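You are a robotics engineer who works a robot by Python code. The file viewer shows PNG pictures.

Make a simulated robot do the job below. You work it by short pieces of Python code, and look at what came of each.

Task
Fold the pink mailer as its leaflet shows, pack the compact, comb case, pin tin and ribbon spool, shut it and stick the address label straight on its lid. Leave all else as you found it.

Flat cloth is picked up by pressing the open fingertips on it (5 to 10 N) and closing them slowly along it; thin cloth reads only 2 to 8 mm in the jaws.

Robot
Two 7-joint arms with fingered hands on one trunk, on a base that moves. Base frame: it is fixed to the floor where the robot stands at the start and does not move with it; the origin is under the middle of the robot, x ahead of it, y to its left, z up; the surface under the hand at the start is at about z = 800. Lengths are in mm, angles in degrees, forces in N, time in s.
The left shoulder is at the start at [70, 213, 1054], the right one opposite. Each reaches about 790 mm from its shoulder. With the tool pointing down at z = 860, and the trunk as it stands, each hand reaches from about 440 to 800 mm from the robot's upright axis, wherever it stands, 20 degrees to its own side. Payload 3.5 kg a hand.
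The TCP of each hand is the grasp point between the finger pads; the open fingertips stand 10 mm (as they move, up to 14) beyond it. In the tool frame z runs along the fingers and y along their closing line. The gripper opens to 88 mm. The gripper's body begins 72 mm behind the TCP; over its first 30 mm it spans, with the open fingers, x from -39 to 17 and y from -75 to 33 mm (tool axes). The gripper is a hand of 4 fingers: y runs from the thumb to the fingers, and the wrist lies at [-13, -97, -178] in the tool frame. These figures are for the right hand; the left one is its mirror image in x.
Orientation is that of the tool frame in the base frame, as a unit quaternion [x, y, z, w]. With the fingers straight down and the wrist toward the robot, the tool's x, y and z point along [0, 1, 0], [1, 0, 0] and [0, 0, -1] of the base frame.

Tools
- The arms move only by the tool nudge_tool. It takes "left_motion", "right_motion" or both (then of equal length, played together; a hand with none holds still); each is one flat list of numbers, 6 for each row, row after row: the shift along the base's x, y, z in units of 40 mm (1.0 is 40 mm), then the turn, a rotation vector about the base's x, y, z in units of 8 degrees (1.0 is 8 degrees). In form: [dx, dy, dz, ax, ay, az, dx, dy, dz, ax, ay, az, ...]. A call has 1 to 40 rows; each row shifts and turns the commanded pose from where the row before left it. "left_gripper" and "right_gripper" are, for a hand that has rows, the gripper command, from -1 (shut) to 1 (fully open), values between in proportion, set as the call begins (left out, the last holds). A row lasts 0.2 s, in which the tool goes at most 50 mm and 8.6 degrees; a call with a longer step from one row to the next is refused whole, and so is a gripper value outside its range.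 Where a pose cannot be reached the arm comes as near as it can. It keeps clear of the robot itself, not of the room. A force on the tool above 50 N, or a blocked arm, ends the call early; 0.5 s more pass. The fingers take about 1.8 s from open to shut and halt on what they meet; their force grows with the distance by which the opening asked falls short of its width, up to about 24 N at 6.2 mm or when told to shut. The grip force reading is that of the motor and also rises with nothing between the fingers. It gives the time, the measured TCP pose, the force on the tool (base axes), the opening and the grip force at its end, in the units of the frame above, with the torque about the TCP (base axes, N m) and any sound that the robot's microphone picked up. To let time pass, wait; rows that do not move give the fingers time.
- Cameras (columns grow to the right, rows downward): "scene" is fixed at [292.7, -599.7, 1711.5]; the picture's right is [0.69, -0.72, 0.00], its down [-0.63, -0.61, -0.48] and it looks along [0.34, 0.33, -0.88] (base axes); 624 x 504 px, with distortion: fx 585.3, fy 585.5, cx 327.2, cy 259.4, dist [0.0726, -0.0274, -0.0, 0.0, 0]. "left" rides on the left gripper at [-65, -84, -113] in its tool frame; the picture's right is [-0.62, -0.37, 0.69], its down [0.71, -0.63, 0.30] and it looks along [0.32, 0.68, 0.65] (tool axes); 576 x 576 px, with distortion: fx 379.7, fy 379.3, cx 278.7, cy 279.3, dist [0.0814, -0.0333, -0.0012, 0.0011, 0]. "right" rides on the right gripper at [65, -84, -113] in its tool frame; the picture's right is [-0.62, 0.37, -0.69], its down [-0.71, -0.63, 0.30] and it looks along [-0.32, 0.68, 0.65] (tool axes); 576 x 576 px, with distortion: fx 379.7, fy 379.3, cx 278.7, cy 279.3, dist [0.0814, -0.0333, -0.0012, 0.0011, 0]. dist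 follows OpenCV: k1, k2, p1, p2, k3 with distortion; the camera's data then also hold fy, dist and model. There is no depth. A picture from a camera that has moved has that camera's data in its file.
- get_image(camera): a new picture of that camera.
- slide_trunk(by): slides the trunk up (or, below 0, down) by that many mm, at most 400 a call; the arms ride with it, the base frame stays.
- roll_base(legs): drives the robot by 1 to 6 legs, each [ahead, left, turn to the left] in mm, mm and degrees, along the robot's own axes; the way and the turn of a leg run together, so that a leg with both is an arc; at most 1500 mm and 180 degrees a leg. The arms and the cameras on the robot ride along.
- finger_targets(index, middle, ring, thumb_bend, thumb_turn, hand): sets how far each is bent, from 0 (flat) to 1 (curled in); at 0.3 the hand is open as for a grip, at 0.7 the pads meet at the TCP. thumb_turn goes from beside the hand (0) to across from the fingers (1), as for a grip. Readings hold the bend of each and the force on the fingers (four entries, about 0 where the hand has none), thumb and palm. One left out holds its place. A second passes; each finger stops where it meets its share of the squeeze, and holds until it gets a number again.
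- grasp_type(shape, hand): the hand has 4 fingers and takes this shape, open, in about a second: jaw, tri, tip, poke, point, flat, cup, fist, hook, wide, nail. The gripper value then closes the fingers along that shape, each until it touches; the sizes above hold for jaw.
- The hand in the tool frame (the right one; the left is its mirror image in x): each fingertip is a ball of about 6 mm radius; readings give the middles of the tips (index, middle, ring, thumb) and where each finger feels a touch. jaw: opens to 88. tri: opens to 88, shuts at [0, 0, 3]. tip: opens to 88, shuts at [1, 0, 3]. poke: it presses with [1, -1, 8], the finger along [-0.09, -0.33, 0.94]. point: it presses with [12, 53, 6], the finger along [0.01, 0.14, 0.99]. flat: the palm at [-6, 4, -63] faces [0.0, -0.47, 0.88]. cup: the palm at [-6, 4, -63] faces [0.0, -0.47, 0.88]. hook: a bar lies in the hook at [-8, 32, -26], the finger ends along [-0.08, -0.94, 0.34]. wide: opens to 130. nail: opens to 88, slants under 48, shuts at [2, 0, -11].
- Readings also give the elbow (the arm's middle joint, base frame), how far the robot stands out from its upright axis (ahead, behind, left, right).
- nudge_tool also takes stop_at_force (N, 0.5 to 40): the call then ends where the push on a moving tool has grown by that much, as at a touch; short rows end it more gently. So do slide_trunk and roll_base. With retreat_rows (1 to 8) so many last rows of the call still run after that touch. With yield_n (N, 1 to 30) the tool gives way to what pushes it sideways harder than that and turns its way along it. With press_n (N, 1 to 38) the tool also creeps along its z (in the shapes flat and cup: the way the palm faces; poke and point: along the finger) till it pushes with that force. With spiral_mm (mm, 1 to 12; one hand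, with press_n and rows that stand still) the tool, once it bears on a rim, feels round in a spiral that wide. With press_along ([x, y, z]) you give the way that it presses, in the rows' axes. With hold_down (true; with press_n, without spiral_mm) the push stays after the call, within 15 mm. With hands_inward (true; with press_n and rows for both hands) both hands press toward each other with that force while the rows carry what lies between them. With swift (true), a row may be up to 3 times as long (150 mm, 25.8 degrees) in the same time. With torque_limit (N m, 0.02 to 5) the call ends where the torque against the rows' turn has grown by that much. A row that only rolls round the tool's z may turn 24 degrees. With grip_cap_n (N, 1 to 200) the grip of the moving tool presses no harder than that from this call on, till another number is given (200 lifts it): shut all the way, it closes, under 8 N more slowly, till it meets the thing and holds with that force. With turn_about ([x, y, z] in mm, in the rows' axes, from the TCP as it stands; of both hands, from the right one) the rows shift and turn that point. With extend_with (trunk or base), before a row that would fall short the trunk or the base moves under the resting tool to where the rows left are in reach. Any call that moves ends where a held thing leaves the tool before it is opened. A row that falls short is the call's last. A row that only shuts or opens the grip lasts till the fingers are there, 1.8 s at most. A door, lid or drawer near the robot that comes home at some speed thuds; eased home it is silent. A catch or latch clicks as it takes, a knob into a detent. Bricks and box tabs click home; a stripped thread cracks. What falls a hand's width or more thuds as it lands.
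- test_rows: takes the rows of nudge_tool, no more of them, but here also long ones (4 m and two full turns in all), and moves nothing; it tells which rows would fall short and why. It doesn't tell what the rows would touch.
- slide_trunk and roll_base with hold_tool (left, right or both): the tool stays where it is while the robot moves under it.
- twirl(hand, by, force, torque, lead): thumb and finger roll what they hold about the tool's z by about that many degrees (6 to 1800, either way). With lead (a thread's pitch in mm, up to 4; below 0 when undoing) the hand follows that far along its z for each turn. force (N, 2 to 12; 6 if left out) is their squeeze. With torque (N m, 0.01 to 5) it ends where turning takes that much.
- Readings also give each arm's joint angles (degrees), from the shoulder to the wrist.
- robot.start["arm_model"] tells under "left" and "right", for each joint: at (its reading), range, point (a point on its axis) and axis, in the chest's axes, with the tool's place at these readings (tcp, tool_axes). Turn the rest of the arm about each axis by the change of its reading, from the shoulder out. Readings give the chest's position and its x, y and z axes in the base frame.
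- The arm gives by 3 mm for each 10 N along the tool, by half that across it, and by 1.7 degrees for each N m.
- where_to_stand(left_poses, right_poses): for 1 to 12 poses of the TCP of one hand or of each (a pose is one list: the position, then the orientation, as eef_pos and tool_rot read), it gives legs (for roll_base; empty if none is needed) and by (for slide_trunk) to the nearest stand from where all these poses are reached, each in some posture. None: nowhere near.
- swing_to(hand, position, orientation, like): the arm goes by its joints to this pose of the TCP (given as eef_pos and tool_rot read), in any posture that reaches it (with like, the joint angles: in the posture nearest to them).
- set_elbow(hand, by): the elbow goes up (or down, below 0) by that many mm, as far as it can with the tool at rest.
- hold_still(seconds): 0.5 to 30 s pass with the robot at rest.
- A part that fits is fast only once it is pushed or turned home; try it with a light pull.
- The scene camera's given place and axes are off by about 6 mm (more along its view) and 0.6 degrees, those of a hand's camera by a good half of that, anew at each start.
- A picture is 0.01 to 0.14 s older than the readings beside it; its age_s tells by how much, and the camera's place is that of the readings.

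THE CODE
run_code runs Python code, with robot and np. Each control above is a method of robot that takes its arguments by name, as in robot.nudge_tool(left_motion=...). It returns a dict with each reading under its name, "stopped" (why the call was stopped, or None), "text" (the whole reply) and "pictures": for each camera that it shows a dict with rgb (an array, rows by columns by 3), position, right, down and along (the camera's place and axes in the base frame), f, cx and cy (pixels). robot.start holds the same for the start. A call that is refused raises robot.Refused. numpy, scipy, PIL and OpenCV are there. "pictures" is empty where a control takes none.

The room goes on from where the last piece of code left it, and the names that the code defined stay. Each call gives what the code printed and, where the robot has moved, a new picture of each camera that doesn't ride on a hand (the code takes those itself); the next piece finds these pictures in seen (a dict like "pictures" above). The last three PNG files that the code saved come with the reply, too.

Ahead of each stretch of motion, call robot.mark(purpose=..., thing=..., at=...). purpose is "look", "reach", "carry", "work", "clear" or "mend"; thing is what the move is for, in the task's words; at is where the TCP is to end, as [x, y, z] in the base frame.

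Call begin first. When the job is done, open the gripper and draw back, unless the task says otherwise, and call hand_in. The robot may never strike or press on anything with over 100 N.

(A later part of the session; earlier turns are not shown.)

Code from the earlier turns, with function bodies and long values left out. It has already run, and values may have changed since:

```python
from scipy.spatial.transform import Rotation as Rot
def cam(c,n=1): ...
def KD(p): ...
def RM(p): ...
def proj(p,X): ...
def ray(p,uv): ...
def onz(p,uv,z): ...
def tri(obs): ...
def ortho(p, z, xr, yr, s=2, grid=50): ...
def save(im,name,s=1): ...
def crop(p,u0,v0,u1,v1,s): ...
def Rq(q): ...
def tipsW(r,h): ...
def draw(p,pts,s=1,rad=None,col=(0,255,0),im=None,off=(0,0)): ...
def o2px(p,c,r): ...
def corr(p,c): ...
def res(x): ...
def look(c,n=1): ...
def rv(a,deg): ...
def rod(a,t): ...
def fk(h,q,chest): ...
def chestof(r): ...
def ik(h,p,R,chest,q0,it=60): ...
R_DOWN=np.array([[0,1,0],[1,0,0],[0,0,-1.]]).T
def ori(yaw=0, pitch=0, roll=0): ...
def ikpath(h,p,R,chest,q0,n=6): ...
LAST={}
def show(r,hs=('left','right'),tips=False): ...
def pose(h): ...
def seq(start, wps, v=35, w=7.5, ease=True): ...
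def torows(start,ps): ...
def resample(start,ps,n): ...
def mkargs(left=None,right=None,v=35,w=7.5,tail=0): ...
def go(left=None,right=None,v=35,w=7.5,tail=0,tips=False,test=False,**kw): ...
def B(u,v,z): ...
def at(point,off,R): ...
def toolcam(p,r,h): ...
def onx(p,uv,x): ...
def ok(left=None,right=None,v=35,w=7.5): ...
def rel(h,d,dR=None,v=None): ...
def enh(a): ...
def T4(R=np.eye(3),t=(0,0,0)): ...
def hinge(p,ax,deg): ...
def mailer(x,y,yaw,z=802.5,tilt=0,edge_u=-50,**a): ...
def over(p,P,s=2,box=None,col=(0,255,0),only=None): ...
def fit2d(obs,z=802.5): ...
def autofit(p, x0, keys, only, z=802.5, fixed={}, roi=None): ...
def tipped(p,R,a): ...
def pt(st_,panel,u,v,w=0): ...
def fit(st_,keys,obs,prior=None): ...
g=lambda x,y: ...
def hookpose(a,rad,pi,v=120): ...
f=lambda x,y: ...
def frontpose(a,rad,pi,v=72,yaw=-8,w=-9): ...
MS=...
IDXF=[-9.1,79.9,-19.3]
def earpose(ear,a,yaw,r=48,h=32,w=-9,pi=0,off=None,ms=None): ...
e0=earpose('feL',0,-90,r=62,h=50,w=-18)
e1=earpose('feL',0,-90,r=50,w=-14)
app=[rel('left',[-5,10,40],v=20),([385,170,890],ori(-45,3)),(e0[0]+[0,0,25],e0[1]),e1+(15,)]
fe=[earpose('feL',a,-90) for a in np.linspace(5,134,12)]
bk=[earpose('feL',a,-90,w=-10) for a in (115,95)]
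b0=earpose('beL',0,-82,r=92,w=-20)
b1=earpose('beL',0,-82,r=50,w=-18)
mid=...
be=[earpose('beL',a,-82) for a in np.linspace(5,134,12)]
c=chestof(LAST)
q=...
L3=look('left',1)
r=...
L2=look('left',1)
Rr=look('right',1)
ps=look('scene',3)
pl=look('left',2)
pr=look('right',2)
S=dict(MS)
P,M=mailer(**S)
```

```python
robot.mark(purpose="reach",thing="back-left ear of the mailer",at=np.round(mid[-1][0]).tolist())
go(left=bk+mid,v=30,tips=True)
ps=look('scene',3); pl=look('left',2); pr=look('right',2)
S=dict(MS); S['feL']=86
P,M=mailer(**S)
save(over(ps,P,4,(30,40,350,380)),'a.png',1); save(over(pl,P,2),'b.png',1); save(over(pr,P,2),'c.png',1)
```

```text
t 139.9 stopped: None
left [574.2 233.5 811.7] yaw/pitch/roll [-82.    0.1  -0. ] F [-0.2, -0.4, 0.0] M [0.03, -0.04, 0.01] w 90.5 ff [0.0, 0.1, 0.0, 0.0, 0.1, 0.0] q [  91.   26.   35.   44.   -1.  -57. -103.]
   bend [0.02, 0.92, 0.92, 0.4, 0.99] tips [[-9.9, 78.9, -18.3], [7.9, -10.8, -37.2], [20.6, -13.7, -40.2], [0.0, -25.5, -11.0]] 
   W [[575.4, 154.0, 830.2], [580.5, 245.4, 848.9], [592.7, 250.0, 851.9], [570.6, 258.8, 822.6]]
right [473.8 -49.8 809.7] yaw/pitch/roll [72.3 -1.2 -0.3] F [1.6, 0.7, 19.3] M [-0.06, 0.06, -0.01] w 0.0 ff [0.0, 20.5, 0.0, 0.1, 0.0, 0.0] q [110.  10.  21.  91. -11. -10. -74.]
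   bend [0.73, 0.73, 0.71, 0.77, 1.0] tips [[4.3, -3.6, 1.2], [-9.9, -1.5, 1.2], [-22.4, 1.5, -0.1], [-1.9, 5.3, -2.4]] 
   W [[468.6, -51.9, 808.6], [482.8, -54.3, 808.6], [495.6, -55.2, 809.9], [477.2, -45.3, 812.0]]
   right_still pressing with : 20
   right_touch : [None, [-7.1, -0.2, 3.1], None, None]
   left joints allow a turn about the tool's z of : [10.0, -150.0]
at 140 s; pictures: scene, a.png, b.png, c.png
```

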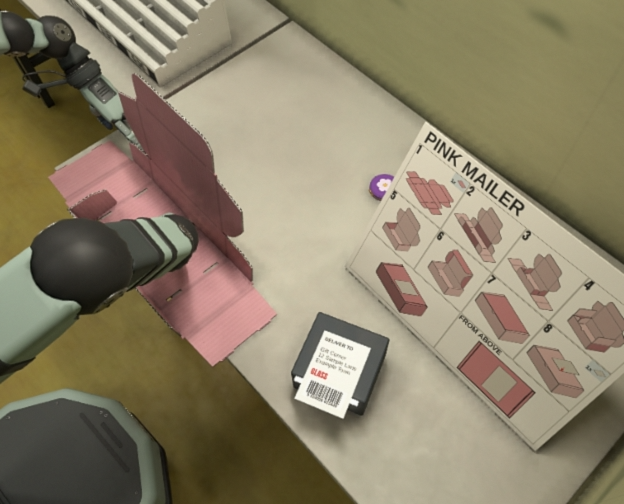

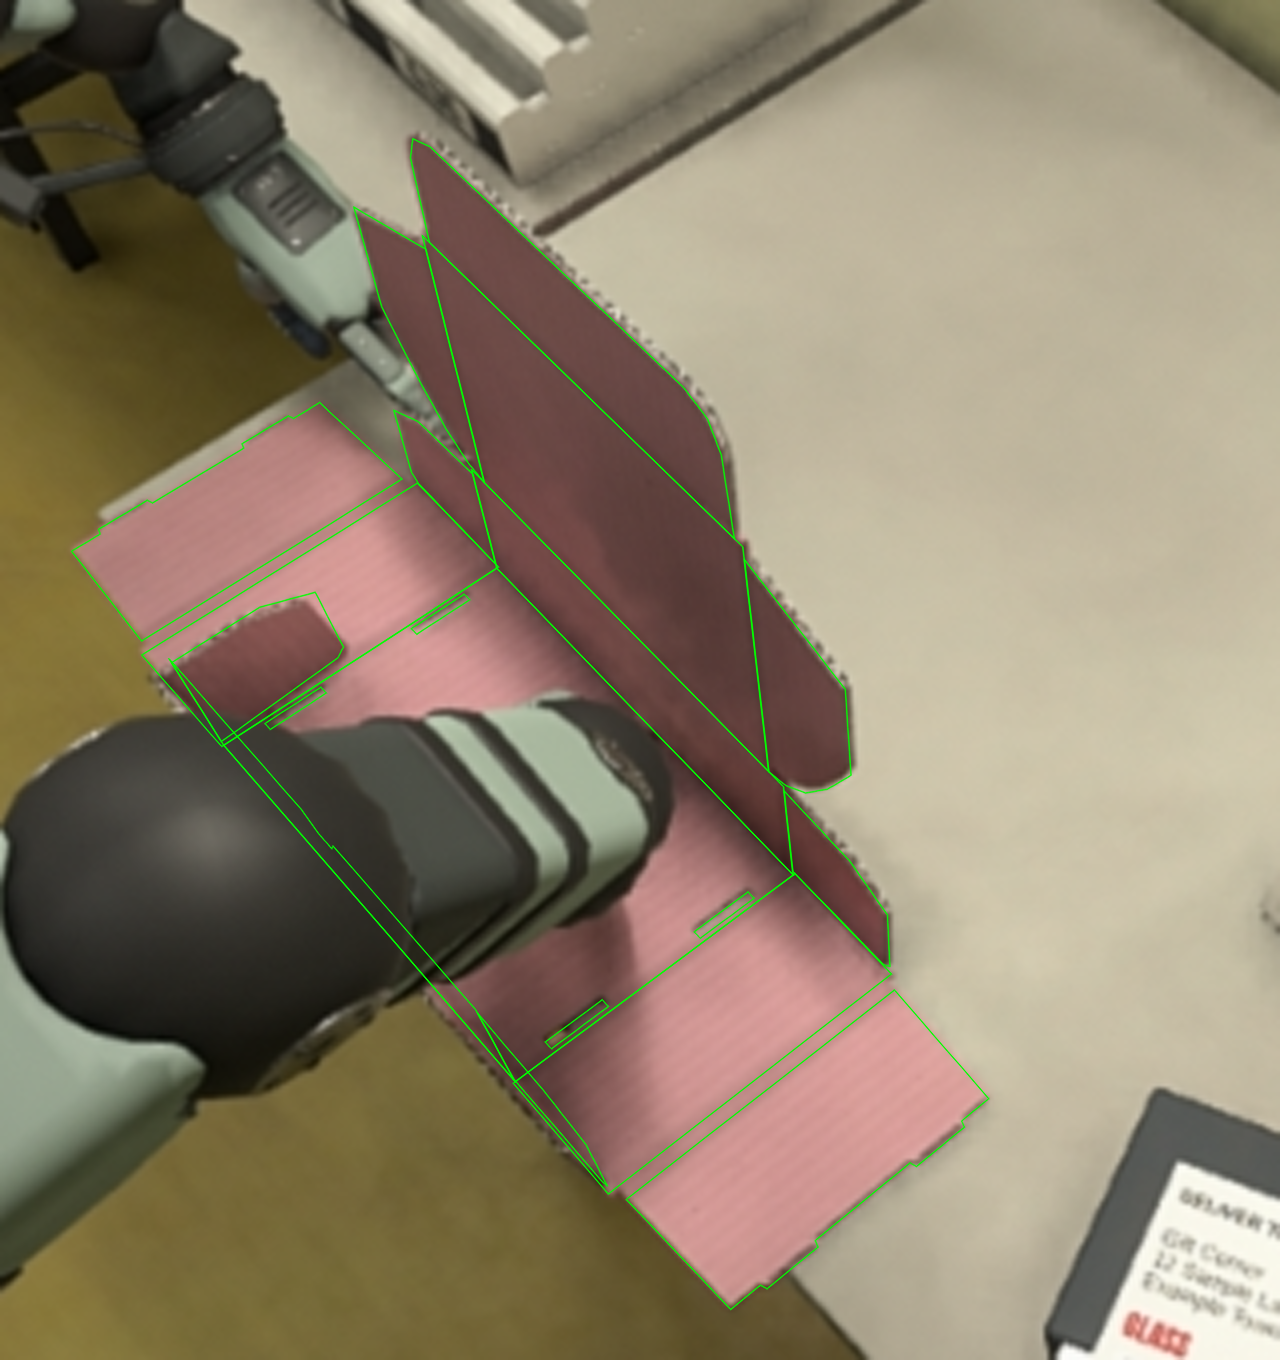

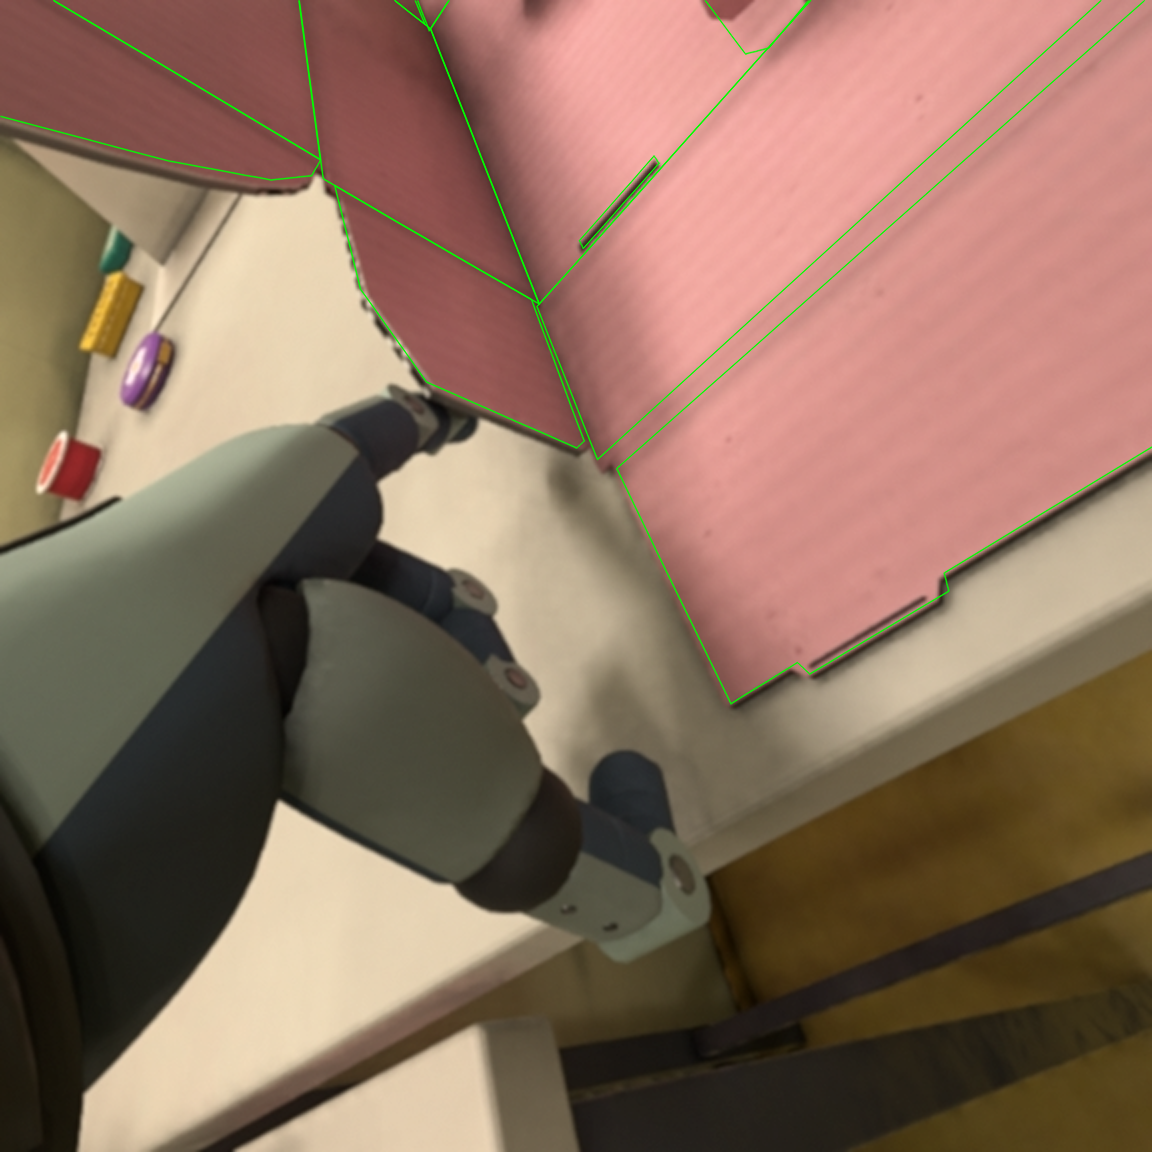

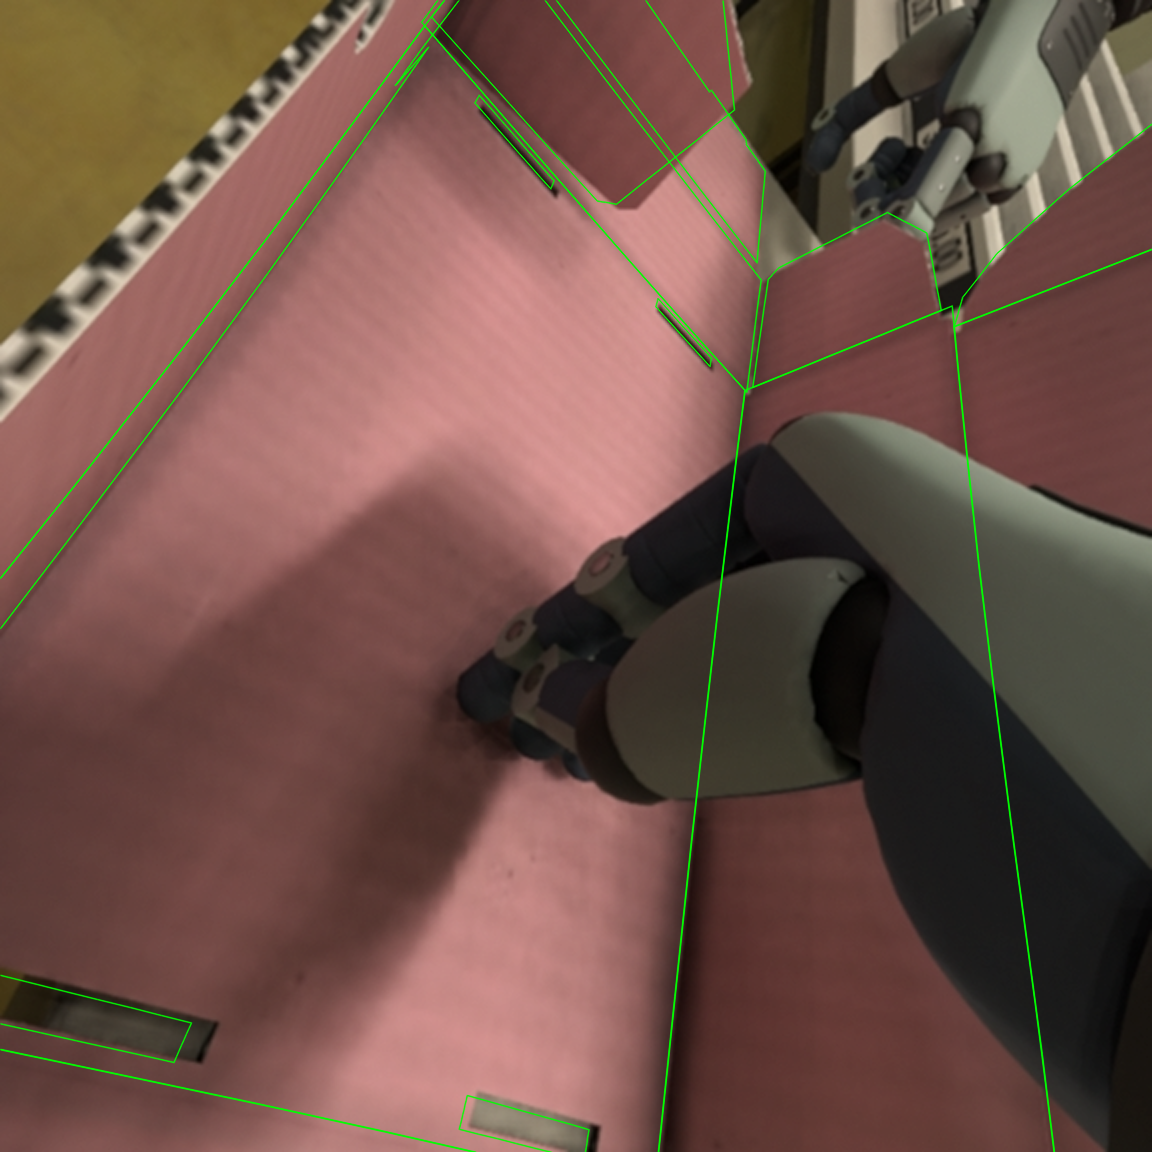

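```python
PL_items1=pl
robot.mark(purpose="work",thing="back-left ear of the mailer",at=np.round(be[-1][0]).tolist())
go(left=be,v=14,tips=True)
ps=look('scene',3); pl=look('left',2); pr=look('right',2)
S=dict(MS); S['feL']=86; S['beL']=128
P,M=mailer(**S)
save(over(ps,P,4,(30,40,350,380)),'a.png',1); save(over(pl,P,2),'b.png',1); save(over(pr,P,2),'c.png',1)
```

```text
t 143.5 stopped: None
left [513.5 161.3 821.7] yaw/pitch/roll [-82.    0.2   0.1] F [0.5, 1.0, -0.5] M [-0.01, -0.03, -0.01] w 95.5 ff [0.7, 0.0, 0.0, 0.0, 0.0, 0.1] q [ 102.   30.   36.   76.    6.  -35. -104.]
   bend [0.0, 0.92, 0.92, 0.4, 0.99] tips [[-10.3, 83.5, -22.7], [7.9, -10.8, -37.2], [20.6, -13.7, -40.2], [0.0, -25.5, -11.0]] 
   W [[514.9, 77.3, 844.7], [519.7, 173.2, 858.9], [531.9, 177.9, 861.9], [509.9, 186.6, 832.6]]
right [473.8 -49.7 809.6] yaw/pitch/roll [72.3 -1.2 -0.4] F [1.0, 0.4, 19.3] M [-0.1, 0.02, 0.0] w 0.0 ff [23.2, 20.6, 0.1, 0.0, 0.1, 0.0] q [109.  10.  21.  90. -12. -10. -74.]
   bend [0.73, 0.73, 0.71, 0.77, 1.0] tips [[4.3, -3.6, 1.2], [-9.9, -1.5, 1.2], [-22.4, 1.5, -0.1], [-1.9, 5.3, -2.4]] 
   W [[468.6, -51.8, 808.4], [482.8, -54.2, 808.5], [495.6, -55.1, 809.8], [477.2, -45.2, 811.9]]
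   left_touch : [[-8.1, 90.0, -24.8], None, None, None]
   right_still pressing with : 20
   right_touch : [[4.7, -1.6, 1.2], [-7.0, 0.0, 2.8], None, None]
   left joints allow a turn about the tool's z of : [80.0, -180.0]
at 145 s; pictures: scene, a.png, b.png, c.png
```

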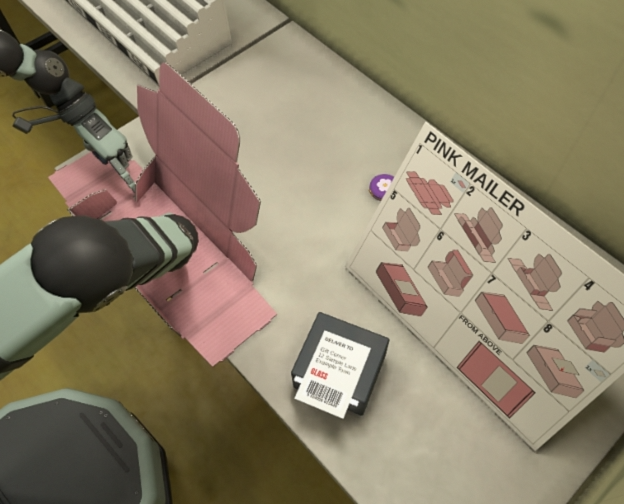

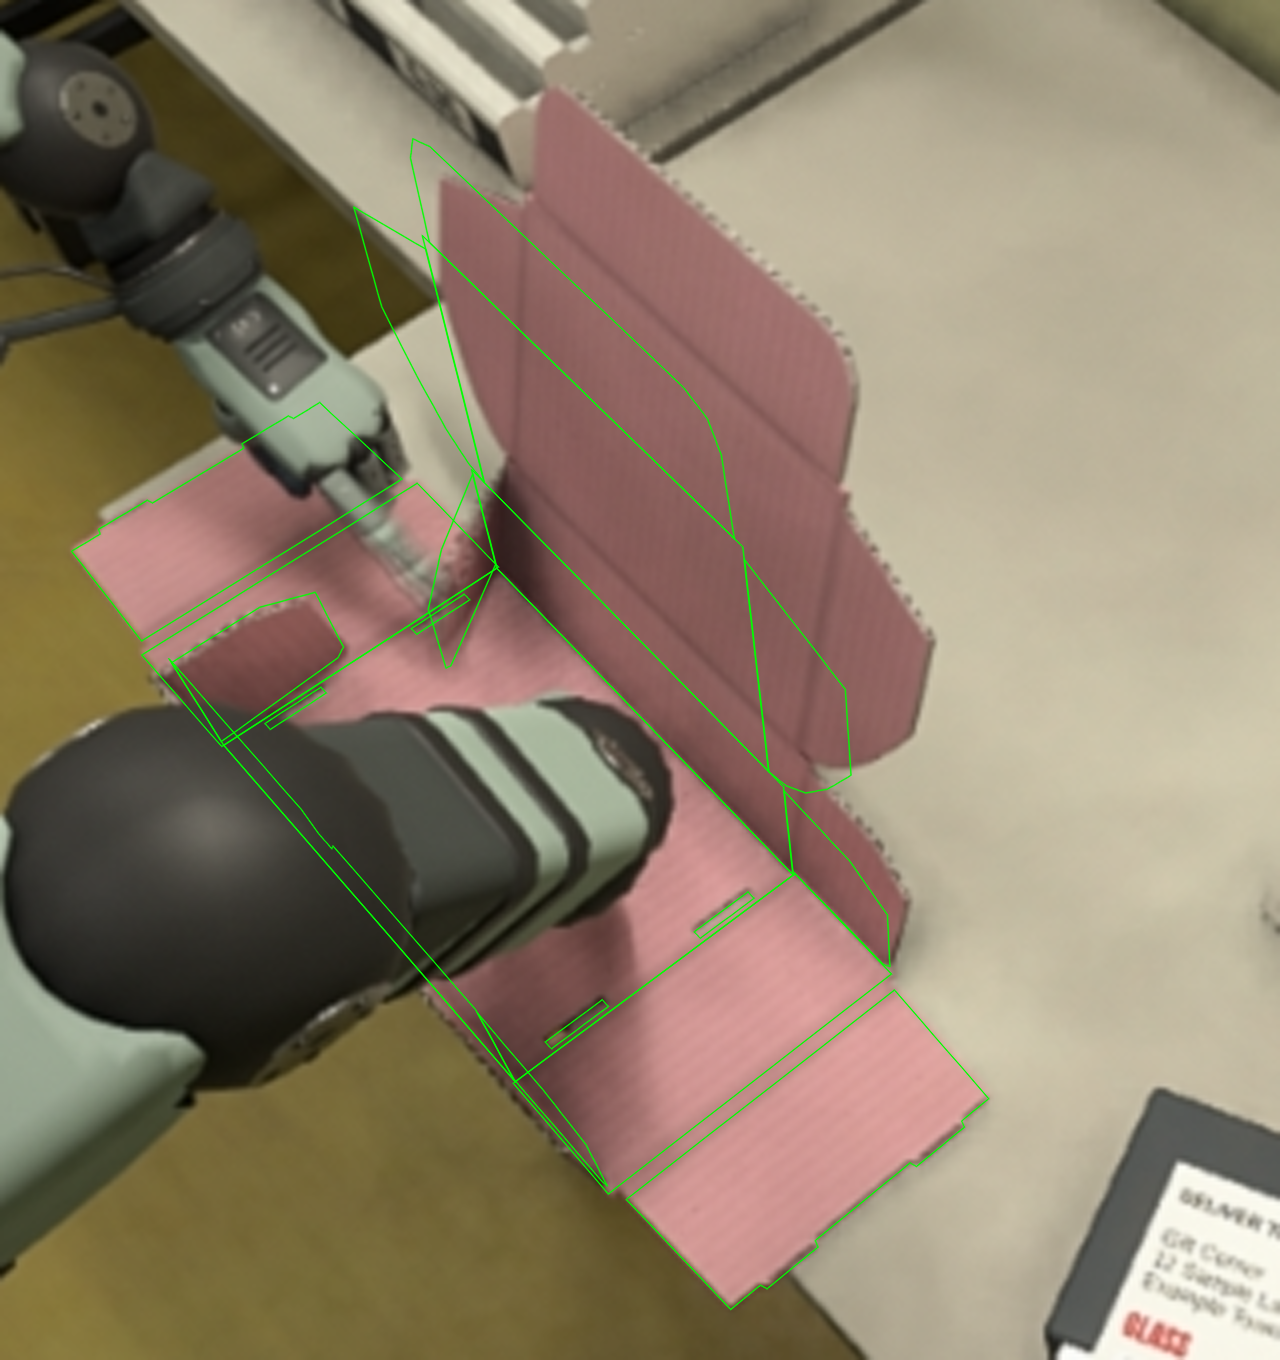

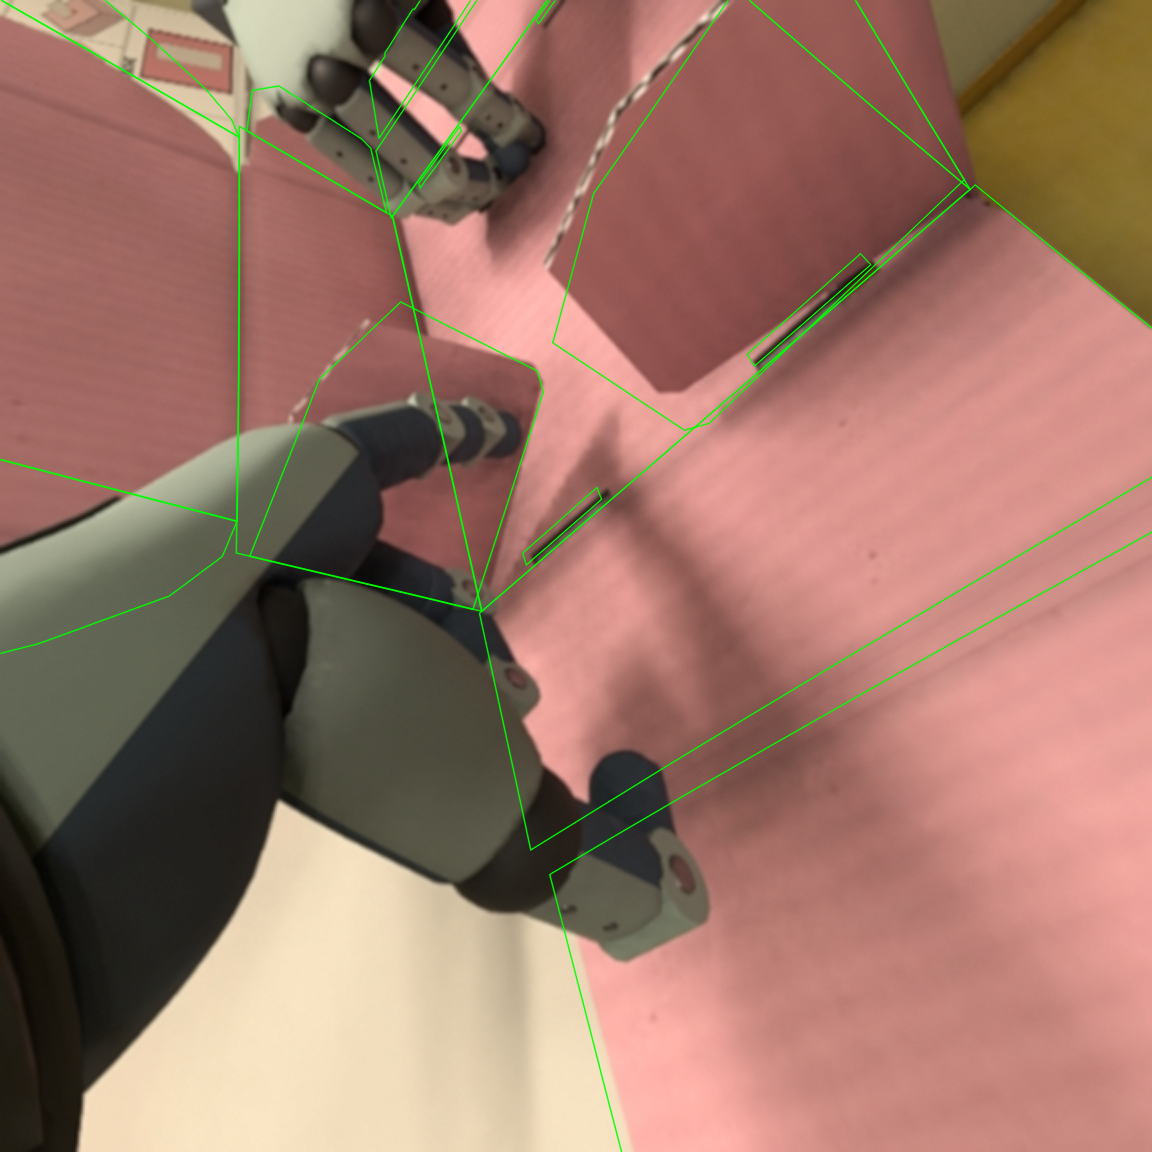

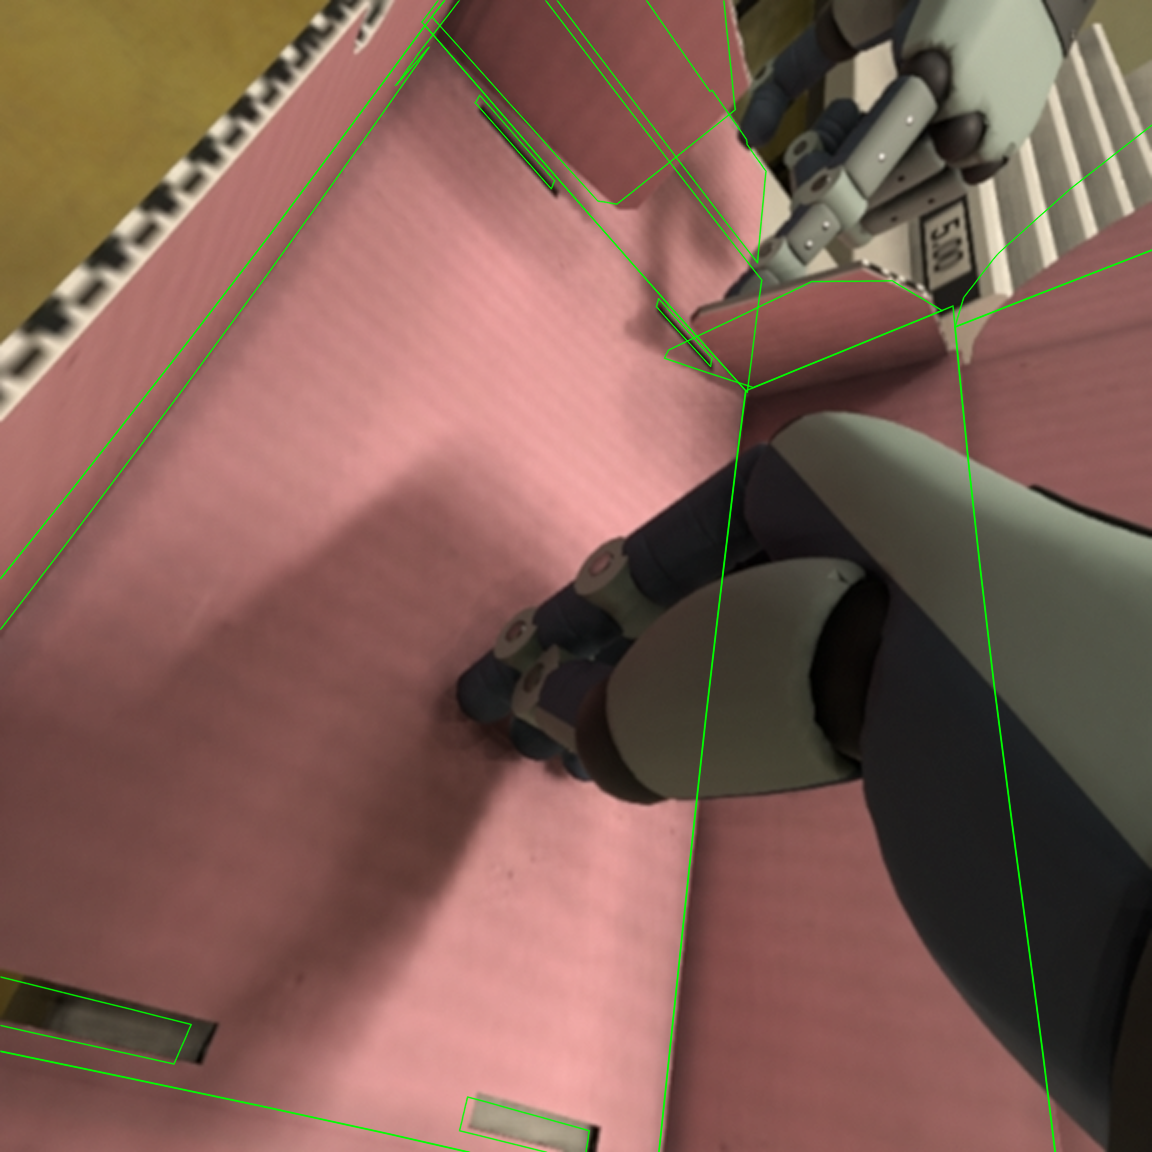

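```python
S=dict(MS); S.update(feL=86,beL=125,b=74,f=83)
obs=[('dL',(258,163),ps,f(441,178)),('dR',(258,-163),ps,f(931,637)),('dR',(203,-163),ps,f(912,735)),('beR',(124,-182.5),ps,f(906,902)),
('beL',(124,182.5),pl,g(368,320)),('beL',(82,182.5),pl,g(535,365)),('beL',(124,182.5),pr,g(865,264)),('beL',(82,182.5),pr,g(695,313)),
('feL',(-124,182.5),pl,g(548,265)),('feL',(-82,182.5),pl,g(660,392)),('feL',(-124,182.5),pr,g(750,80)),('feL',(-82,182.5),pr,g(635,208)),('front',(-142,114),ps,f(157,678))]
S=fit(S,['b','lid','f','feL','beL'],obs)
P,M=mailer(**S)
save(over(ps,P,4,(30,40,350,380)),'a.png',1); save(over(pl,P,2),'b.png',1); save(over(pr,P,2),'c.png',1)
```

```text
{'x': 471.7, 'y': -5.4, 'yaw': -3.4, 'tilt': 0, 'b': 73.9, 'lid': -5.8, 'f': 84.3, 'feL': 92.6, 'beL': 120.4} res [1.7 2.  4.2 1.6 2.2 3.9 2.5 0.7 2.7 1.5 1.3 3.1 4.2]
at 145 s; pictures: a.png, b.png, c.png
```

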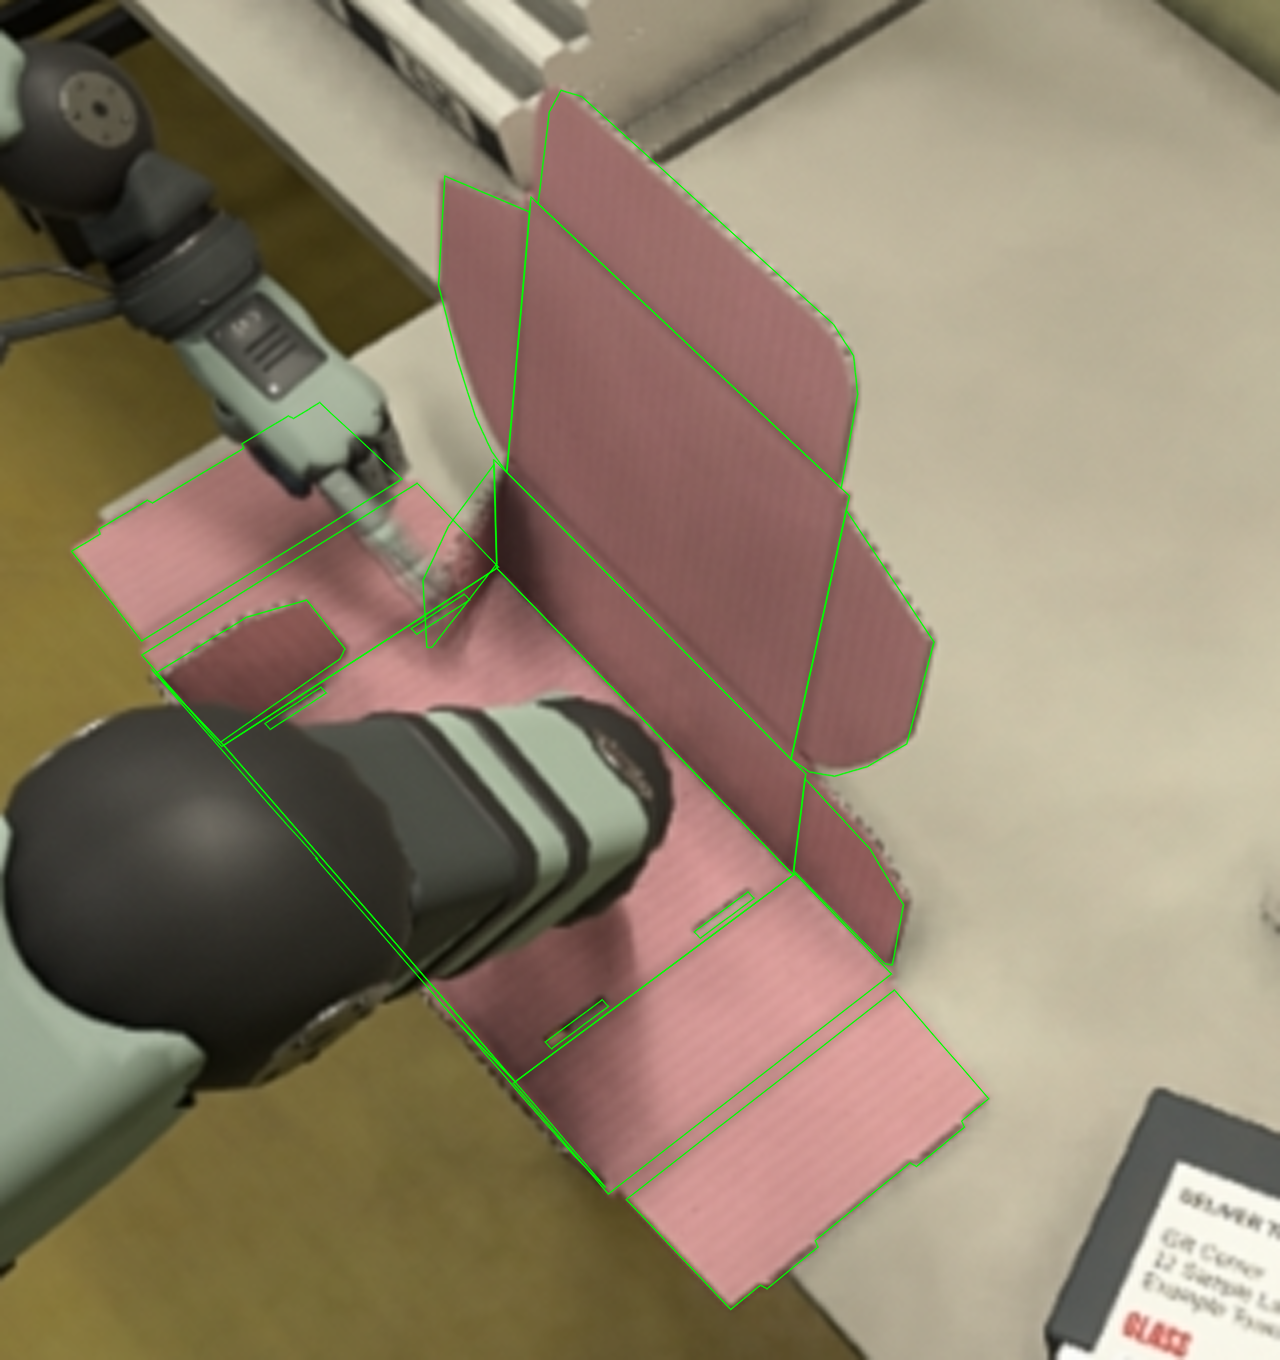

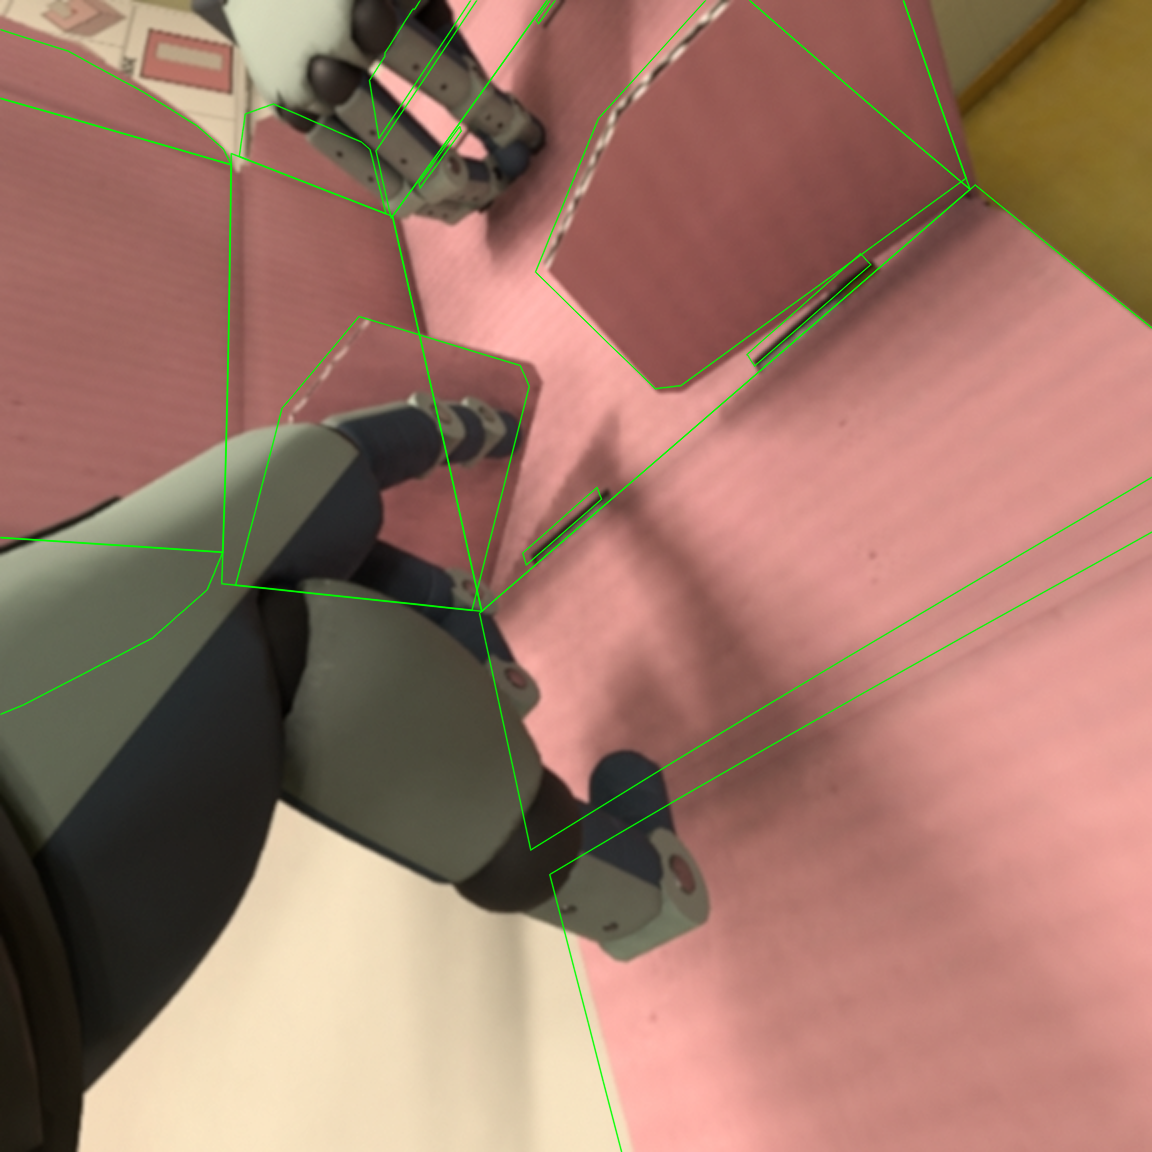

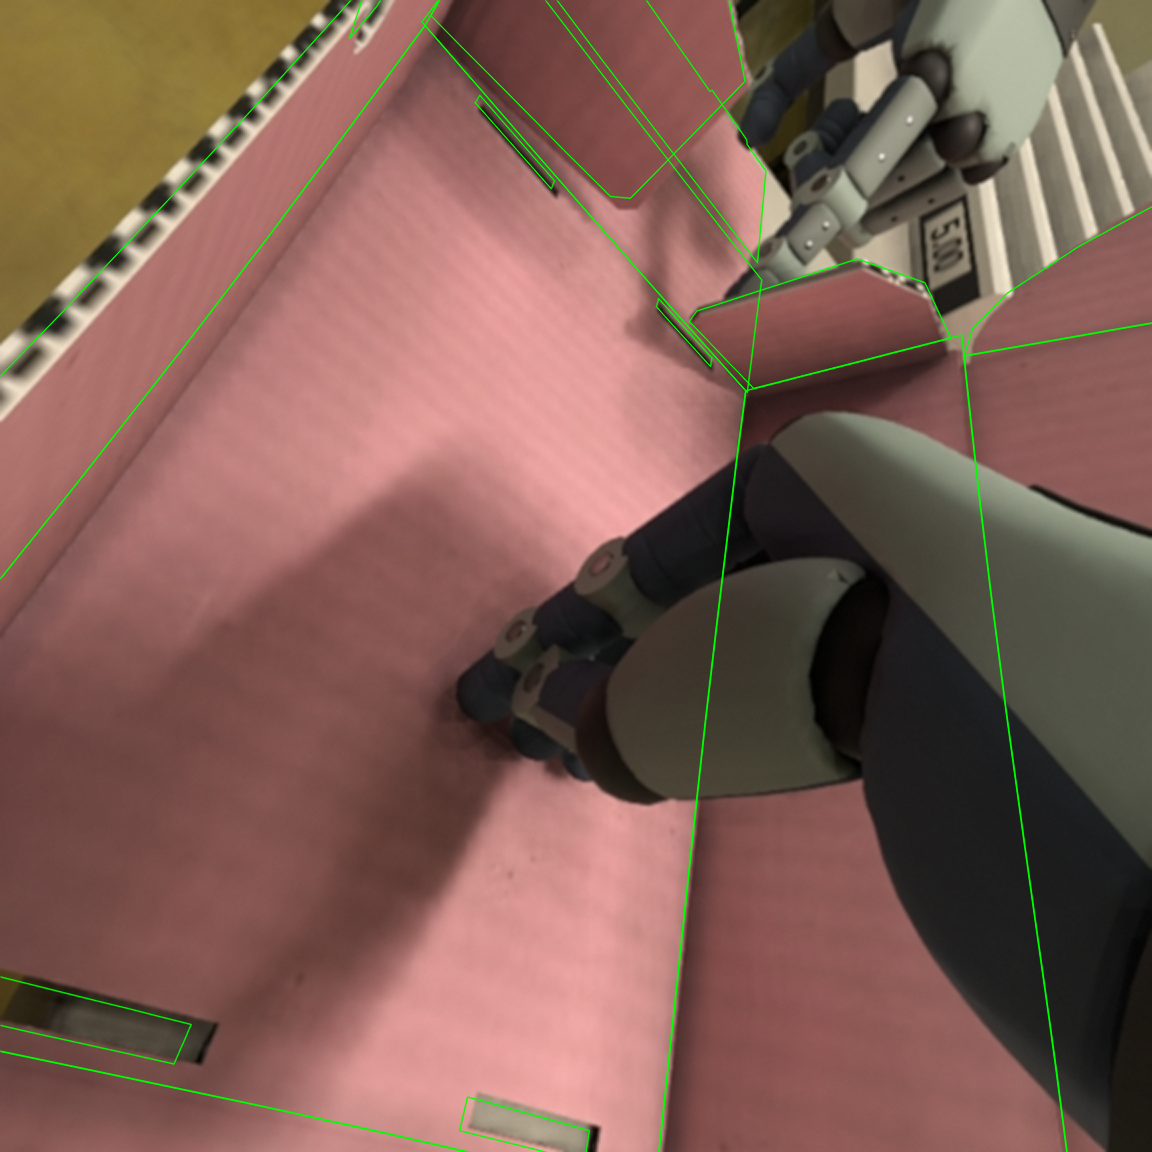

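```python
MS.update(f=84.3,feL=92.6,b=78,lid=-3,beL=88)
def L(u,v,z): 
    p=pt(MS,'floor',u,v,0); p[2]=z; return p
def tipp(point,yaw,pi,off=IDXF,v=None):
    R=ori(yaw,pi); w=(at(point,off,R),R); return w if v is None else w+(v,)
def flap(side,o,i,u,d=49,w=-9):
    s=dict(MS); s['o'+side]=o; s['i'+side]=i; sg=1 if side=='L' else -1
    return pt(s,'i'+side,u,sg*(189+d),w)
appL=[tipp(L(36,125,848),-82,0),tipp(L(-15,215,850),-77,8),tipp(L(-72,278,826),-68,20),tipp(L(-76,272,788),-66,22),tipp(L(-61,240,782),-66,22,v=18)]
liftL=[]
for o,i,u,yw,pi in [(0,0,-61,-66,22),(8,7,-61,-66,22),(16,14,-60,-68,21),(25,21,-58,-71,19),(35,28,-55,-74,16),(46,30,-52,-78,13),(57,30,-48,-82,10),(68,30,-44,-86,7),(79,30,-40,-90,4),(89,32,-37,-93,2),(90,46,-35,-93,0),(90,60,-35,-93,0)]:
    liftL.append(tipp(flap('L',o,i,u),yw,pi))
for x in appL+liftL: print(np.round(x[0]), np.round(x[0]+x[1]@np.array(IDXF)), 'thumb',np.round(x[0]+x[1]@np.array([0,-25.5,-11])),'ring',np.round(x[0]+x[1]@np.array([20.6,-13.7,-40.2])),'cam',np.round(x[0]+x[1]@np.array([-65,-84,-113])))
print(ok(left=appL+liftL))
```

```text
[513. 198. 829.] [515. 117. 848.] thumb [509. 223. 840.] ring [531. 214. 869.] cam [437. 272. 942.]
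[461. 287. 820.] [469. 210. 850.] thumb [455. 313. 827.] ring [477. 310. 858.] cam [376. 368. 920.]
[399. 343. 781.] [416. 276. 826.] thumb [389. 369. 782.] ring [408. 376. 814.] cam [295. 428. 858.]
[393. 335. 740.] [412. 271. 788.] thumb [382. 361. 741.] ring [401. 369. 772.] cam [285. 419. 813.]
[406. 303. 734.] [425. 238. 782.] thumb [395. 328. 735.] ring [414. 336. 766.] cam [298. 386. 807.]
[406. 301. 746.] [425. 236. 794.] thumb [395. 326. 746.] ring [414. 334. 778.] cam [298. 384. 819.]
[406. 300. 770.] [425. 236. 817.] thumb [395. 326. 770.] ring [414. 334. 802.] cam [298. 384. 843.]
[409. 297. 794.] [426. 230. 841.] thumb [398. 322. 795.] ring [418. 330. 827.] cam [304. 383. 869.]
[413. 288. 820.] [427. 219. 864.] thumb [404. 314. 822.] ring [424. 319. 854.] cam [314. 377. 900.]
[418. 273. 846.] [429. 202. 886.] thumb [410. 300. 849.] ring [431. 302. 881.] cam [325. 363. 931.]
[424. 256. 866.] [431. 183. 903.] thumb [419. 283. 871.] ring [440. 283. 902.] cam [339. 348. 957.]
[432. 238. 882.] [434. 162. 915.] thumb [428. 265. 888.] ring [450. 261. 919.] cam [353. 330. 978.]
[440. 217. 893.] [436. 139. 922.] thumb [438. 243. 901.] ring [459. 237. 932.] cam [368. 309. 995.]
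[448. 194. 901.] [439. 116. 925.] thumb [448. 220. 910.] ring [469. 211. 940.] cam [ 383.  286. 1008.]
[454. 171. 902.] [440.  92. 924.] thumb [455. 197. 912.] ring [475. 185. 942.] cam [ 393.  262. 1012.]
[455. 158. 898.] [442.  79. 917.] thumb [456. 184. 909.] ring [476. 171. 938.] cam [ 394.  245. 1011.]
[454. 148. 890.] [441.  69. 909.] thumb [456. 174. 901.] ring [476. 161. 930.] cam [ 394.  236. 1003.]
True
at 145 s; pictures: scene
```

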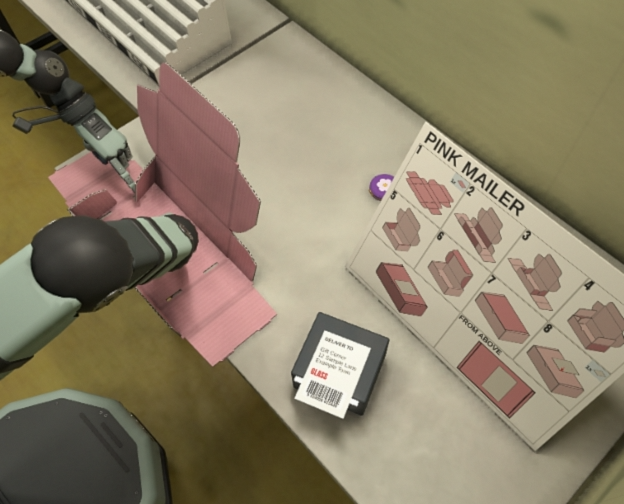

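```python
robot.mark(purpose="reach",thing="left side flap of the mailer",at=np.round(appL[-1][0]).tolist())
go(left=appL,v=32,tips=True)
def shots(S,save_=True):
    global ps,pl,pr
    ps=look('scene',3); pl=look('left',2); pr=look('right',2)
    P,M=mailer(**S)
    save(over(ps,P,4,(30,40,350,380)),'a.png',1); save(over(pl,P,2),'b.png',1); save(over(pr,P,2),'c.png',1)
shots(MS)
```

```text
t 148.1 stopped: None
left [405.4 302.9 733.2] yaw/pitch/roll [-66.2  21.8  -0.4] F [0.3, 0.3, -0.1] M [0.0, -0.01, 0.0] w 91.4 ff [0.0, 0.0, 0.0, 0.0, 0.1, 0.0] q [  75.   62.   41.   77.  -25.  -40. -112.]
   bend [0.01, 0.92, 0.92, 0.4, 0.99] tips [[-9.2, 79.2, -18.4], [7.9, -10.8, -37.2], [20.6, -13.7, -40.2], [0.0, -25.5, -11.0]] 
   W [[424.1, 238.3, 779.8], [403.2, 328.0, 763.7], [413.3, 336.6, 765.3], [394.2, 328.3, 733.9]]
right [473.8 -49.7 809.6] yaw/pitch/roll [72.3 -1.2 -0.4] F [1.5, 0.9, 19.0] M [-0.02, 0.04, -0.03] w 0.0 ff [0.1, 20.5, 0.0, 0.0, 0.0, 0.1] q [109.  10.  21.  90. -12. -10. -74.]
   bend [0.73, 0.73, 0.71, 0.77, 1.0] tips [[4.3, -3.6, 1.2], [-9.9, -1.5, 1.2], [-22.4, 1.5, -0.1], [-1.9, 5.3, -2.4]] 
   W [[468.6, -51.8, 808.4], [482.8, -54.2, 808.5], [495.6, -55.1, 809.8], [477.2, -45.2, 811.9]]
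   right_still pressing with : 20
   right_touch : [None, [-6.8, -1.5, 2.2], None, None]
   left joints allow a turn about the tool's z of : [130.0, -320.0]
at 148 s; pictures: scene, a.png, b.png, c.png
```

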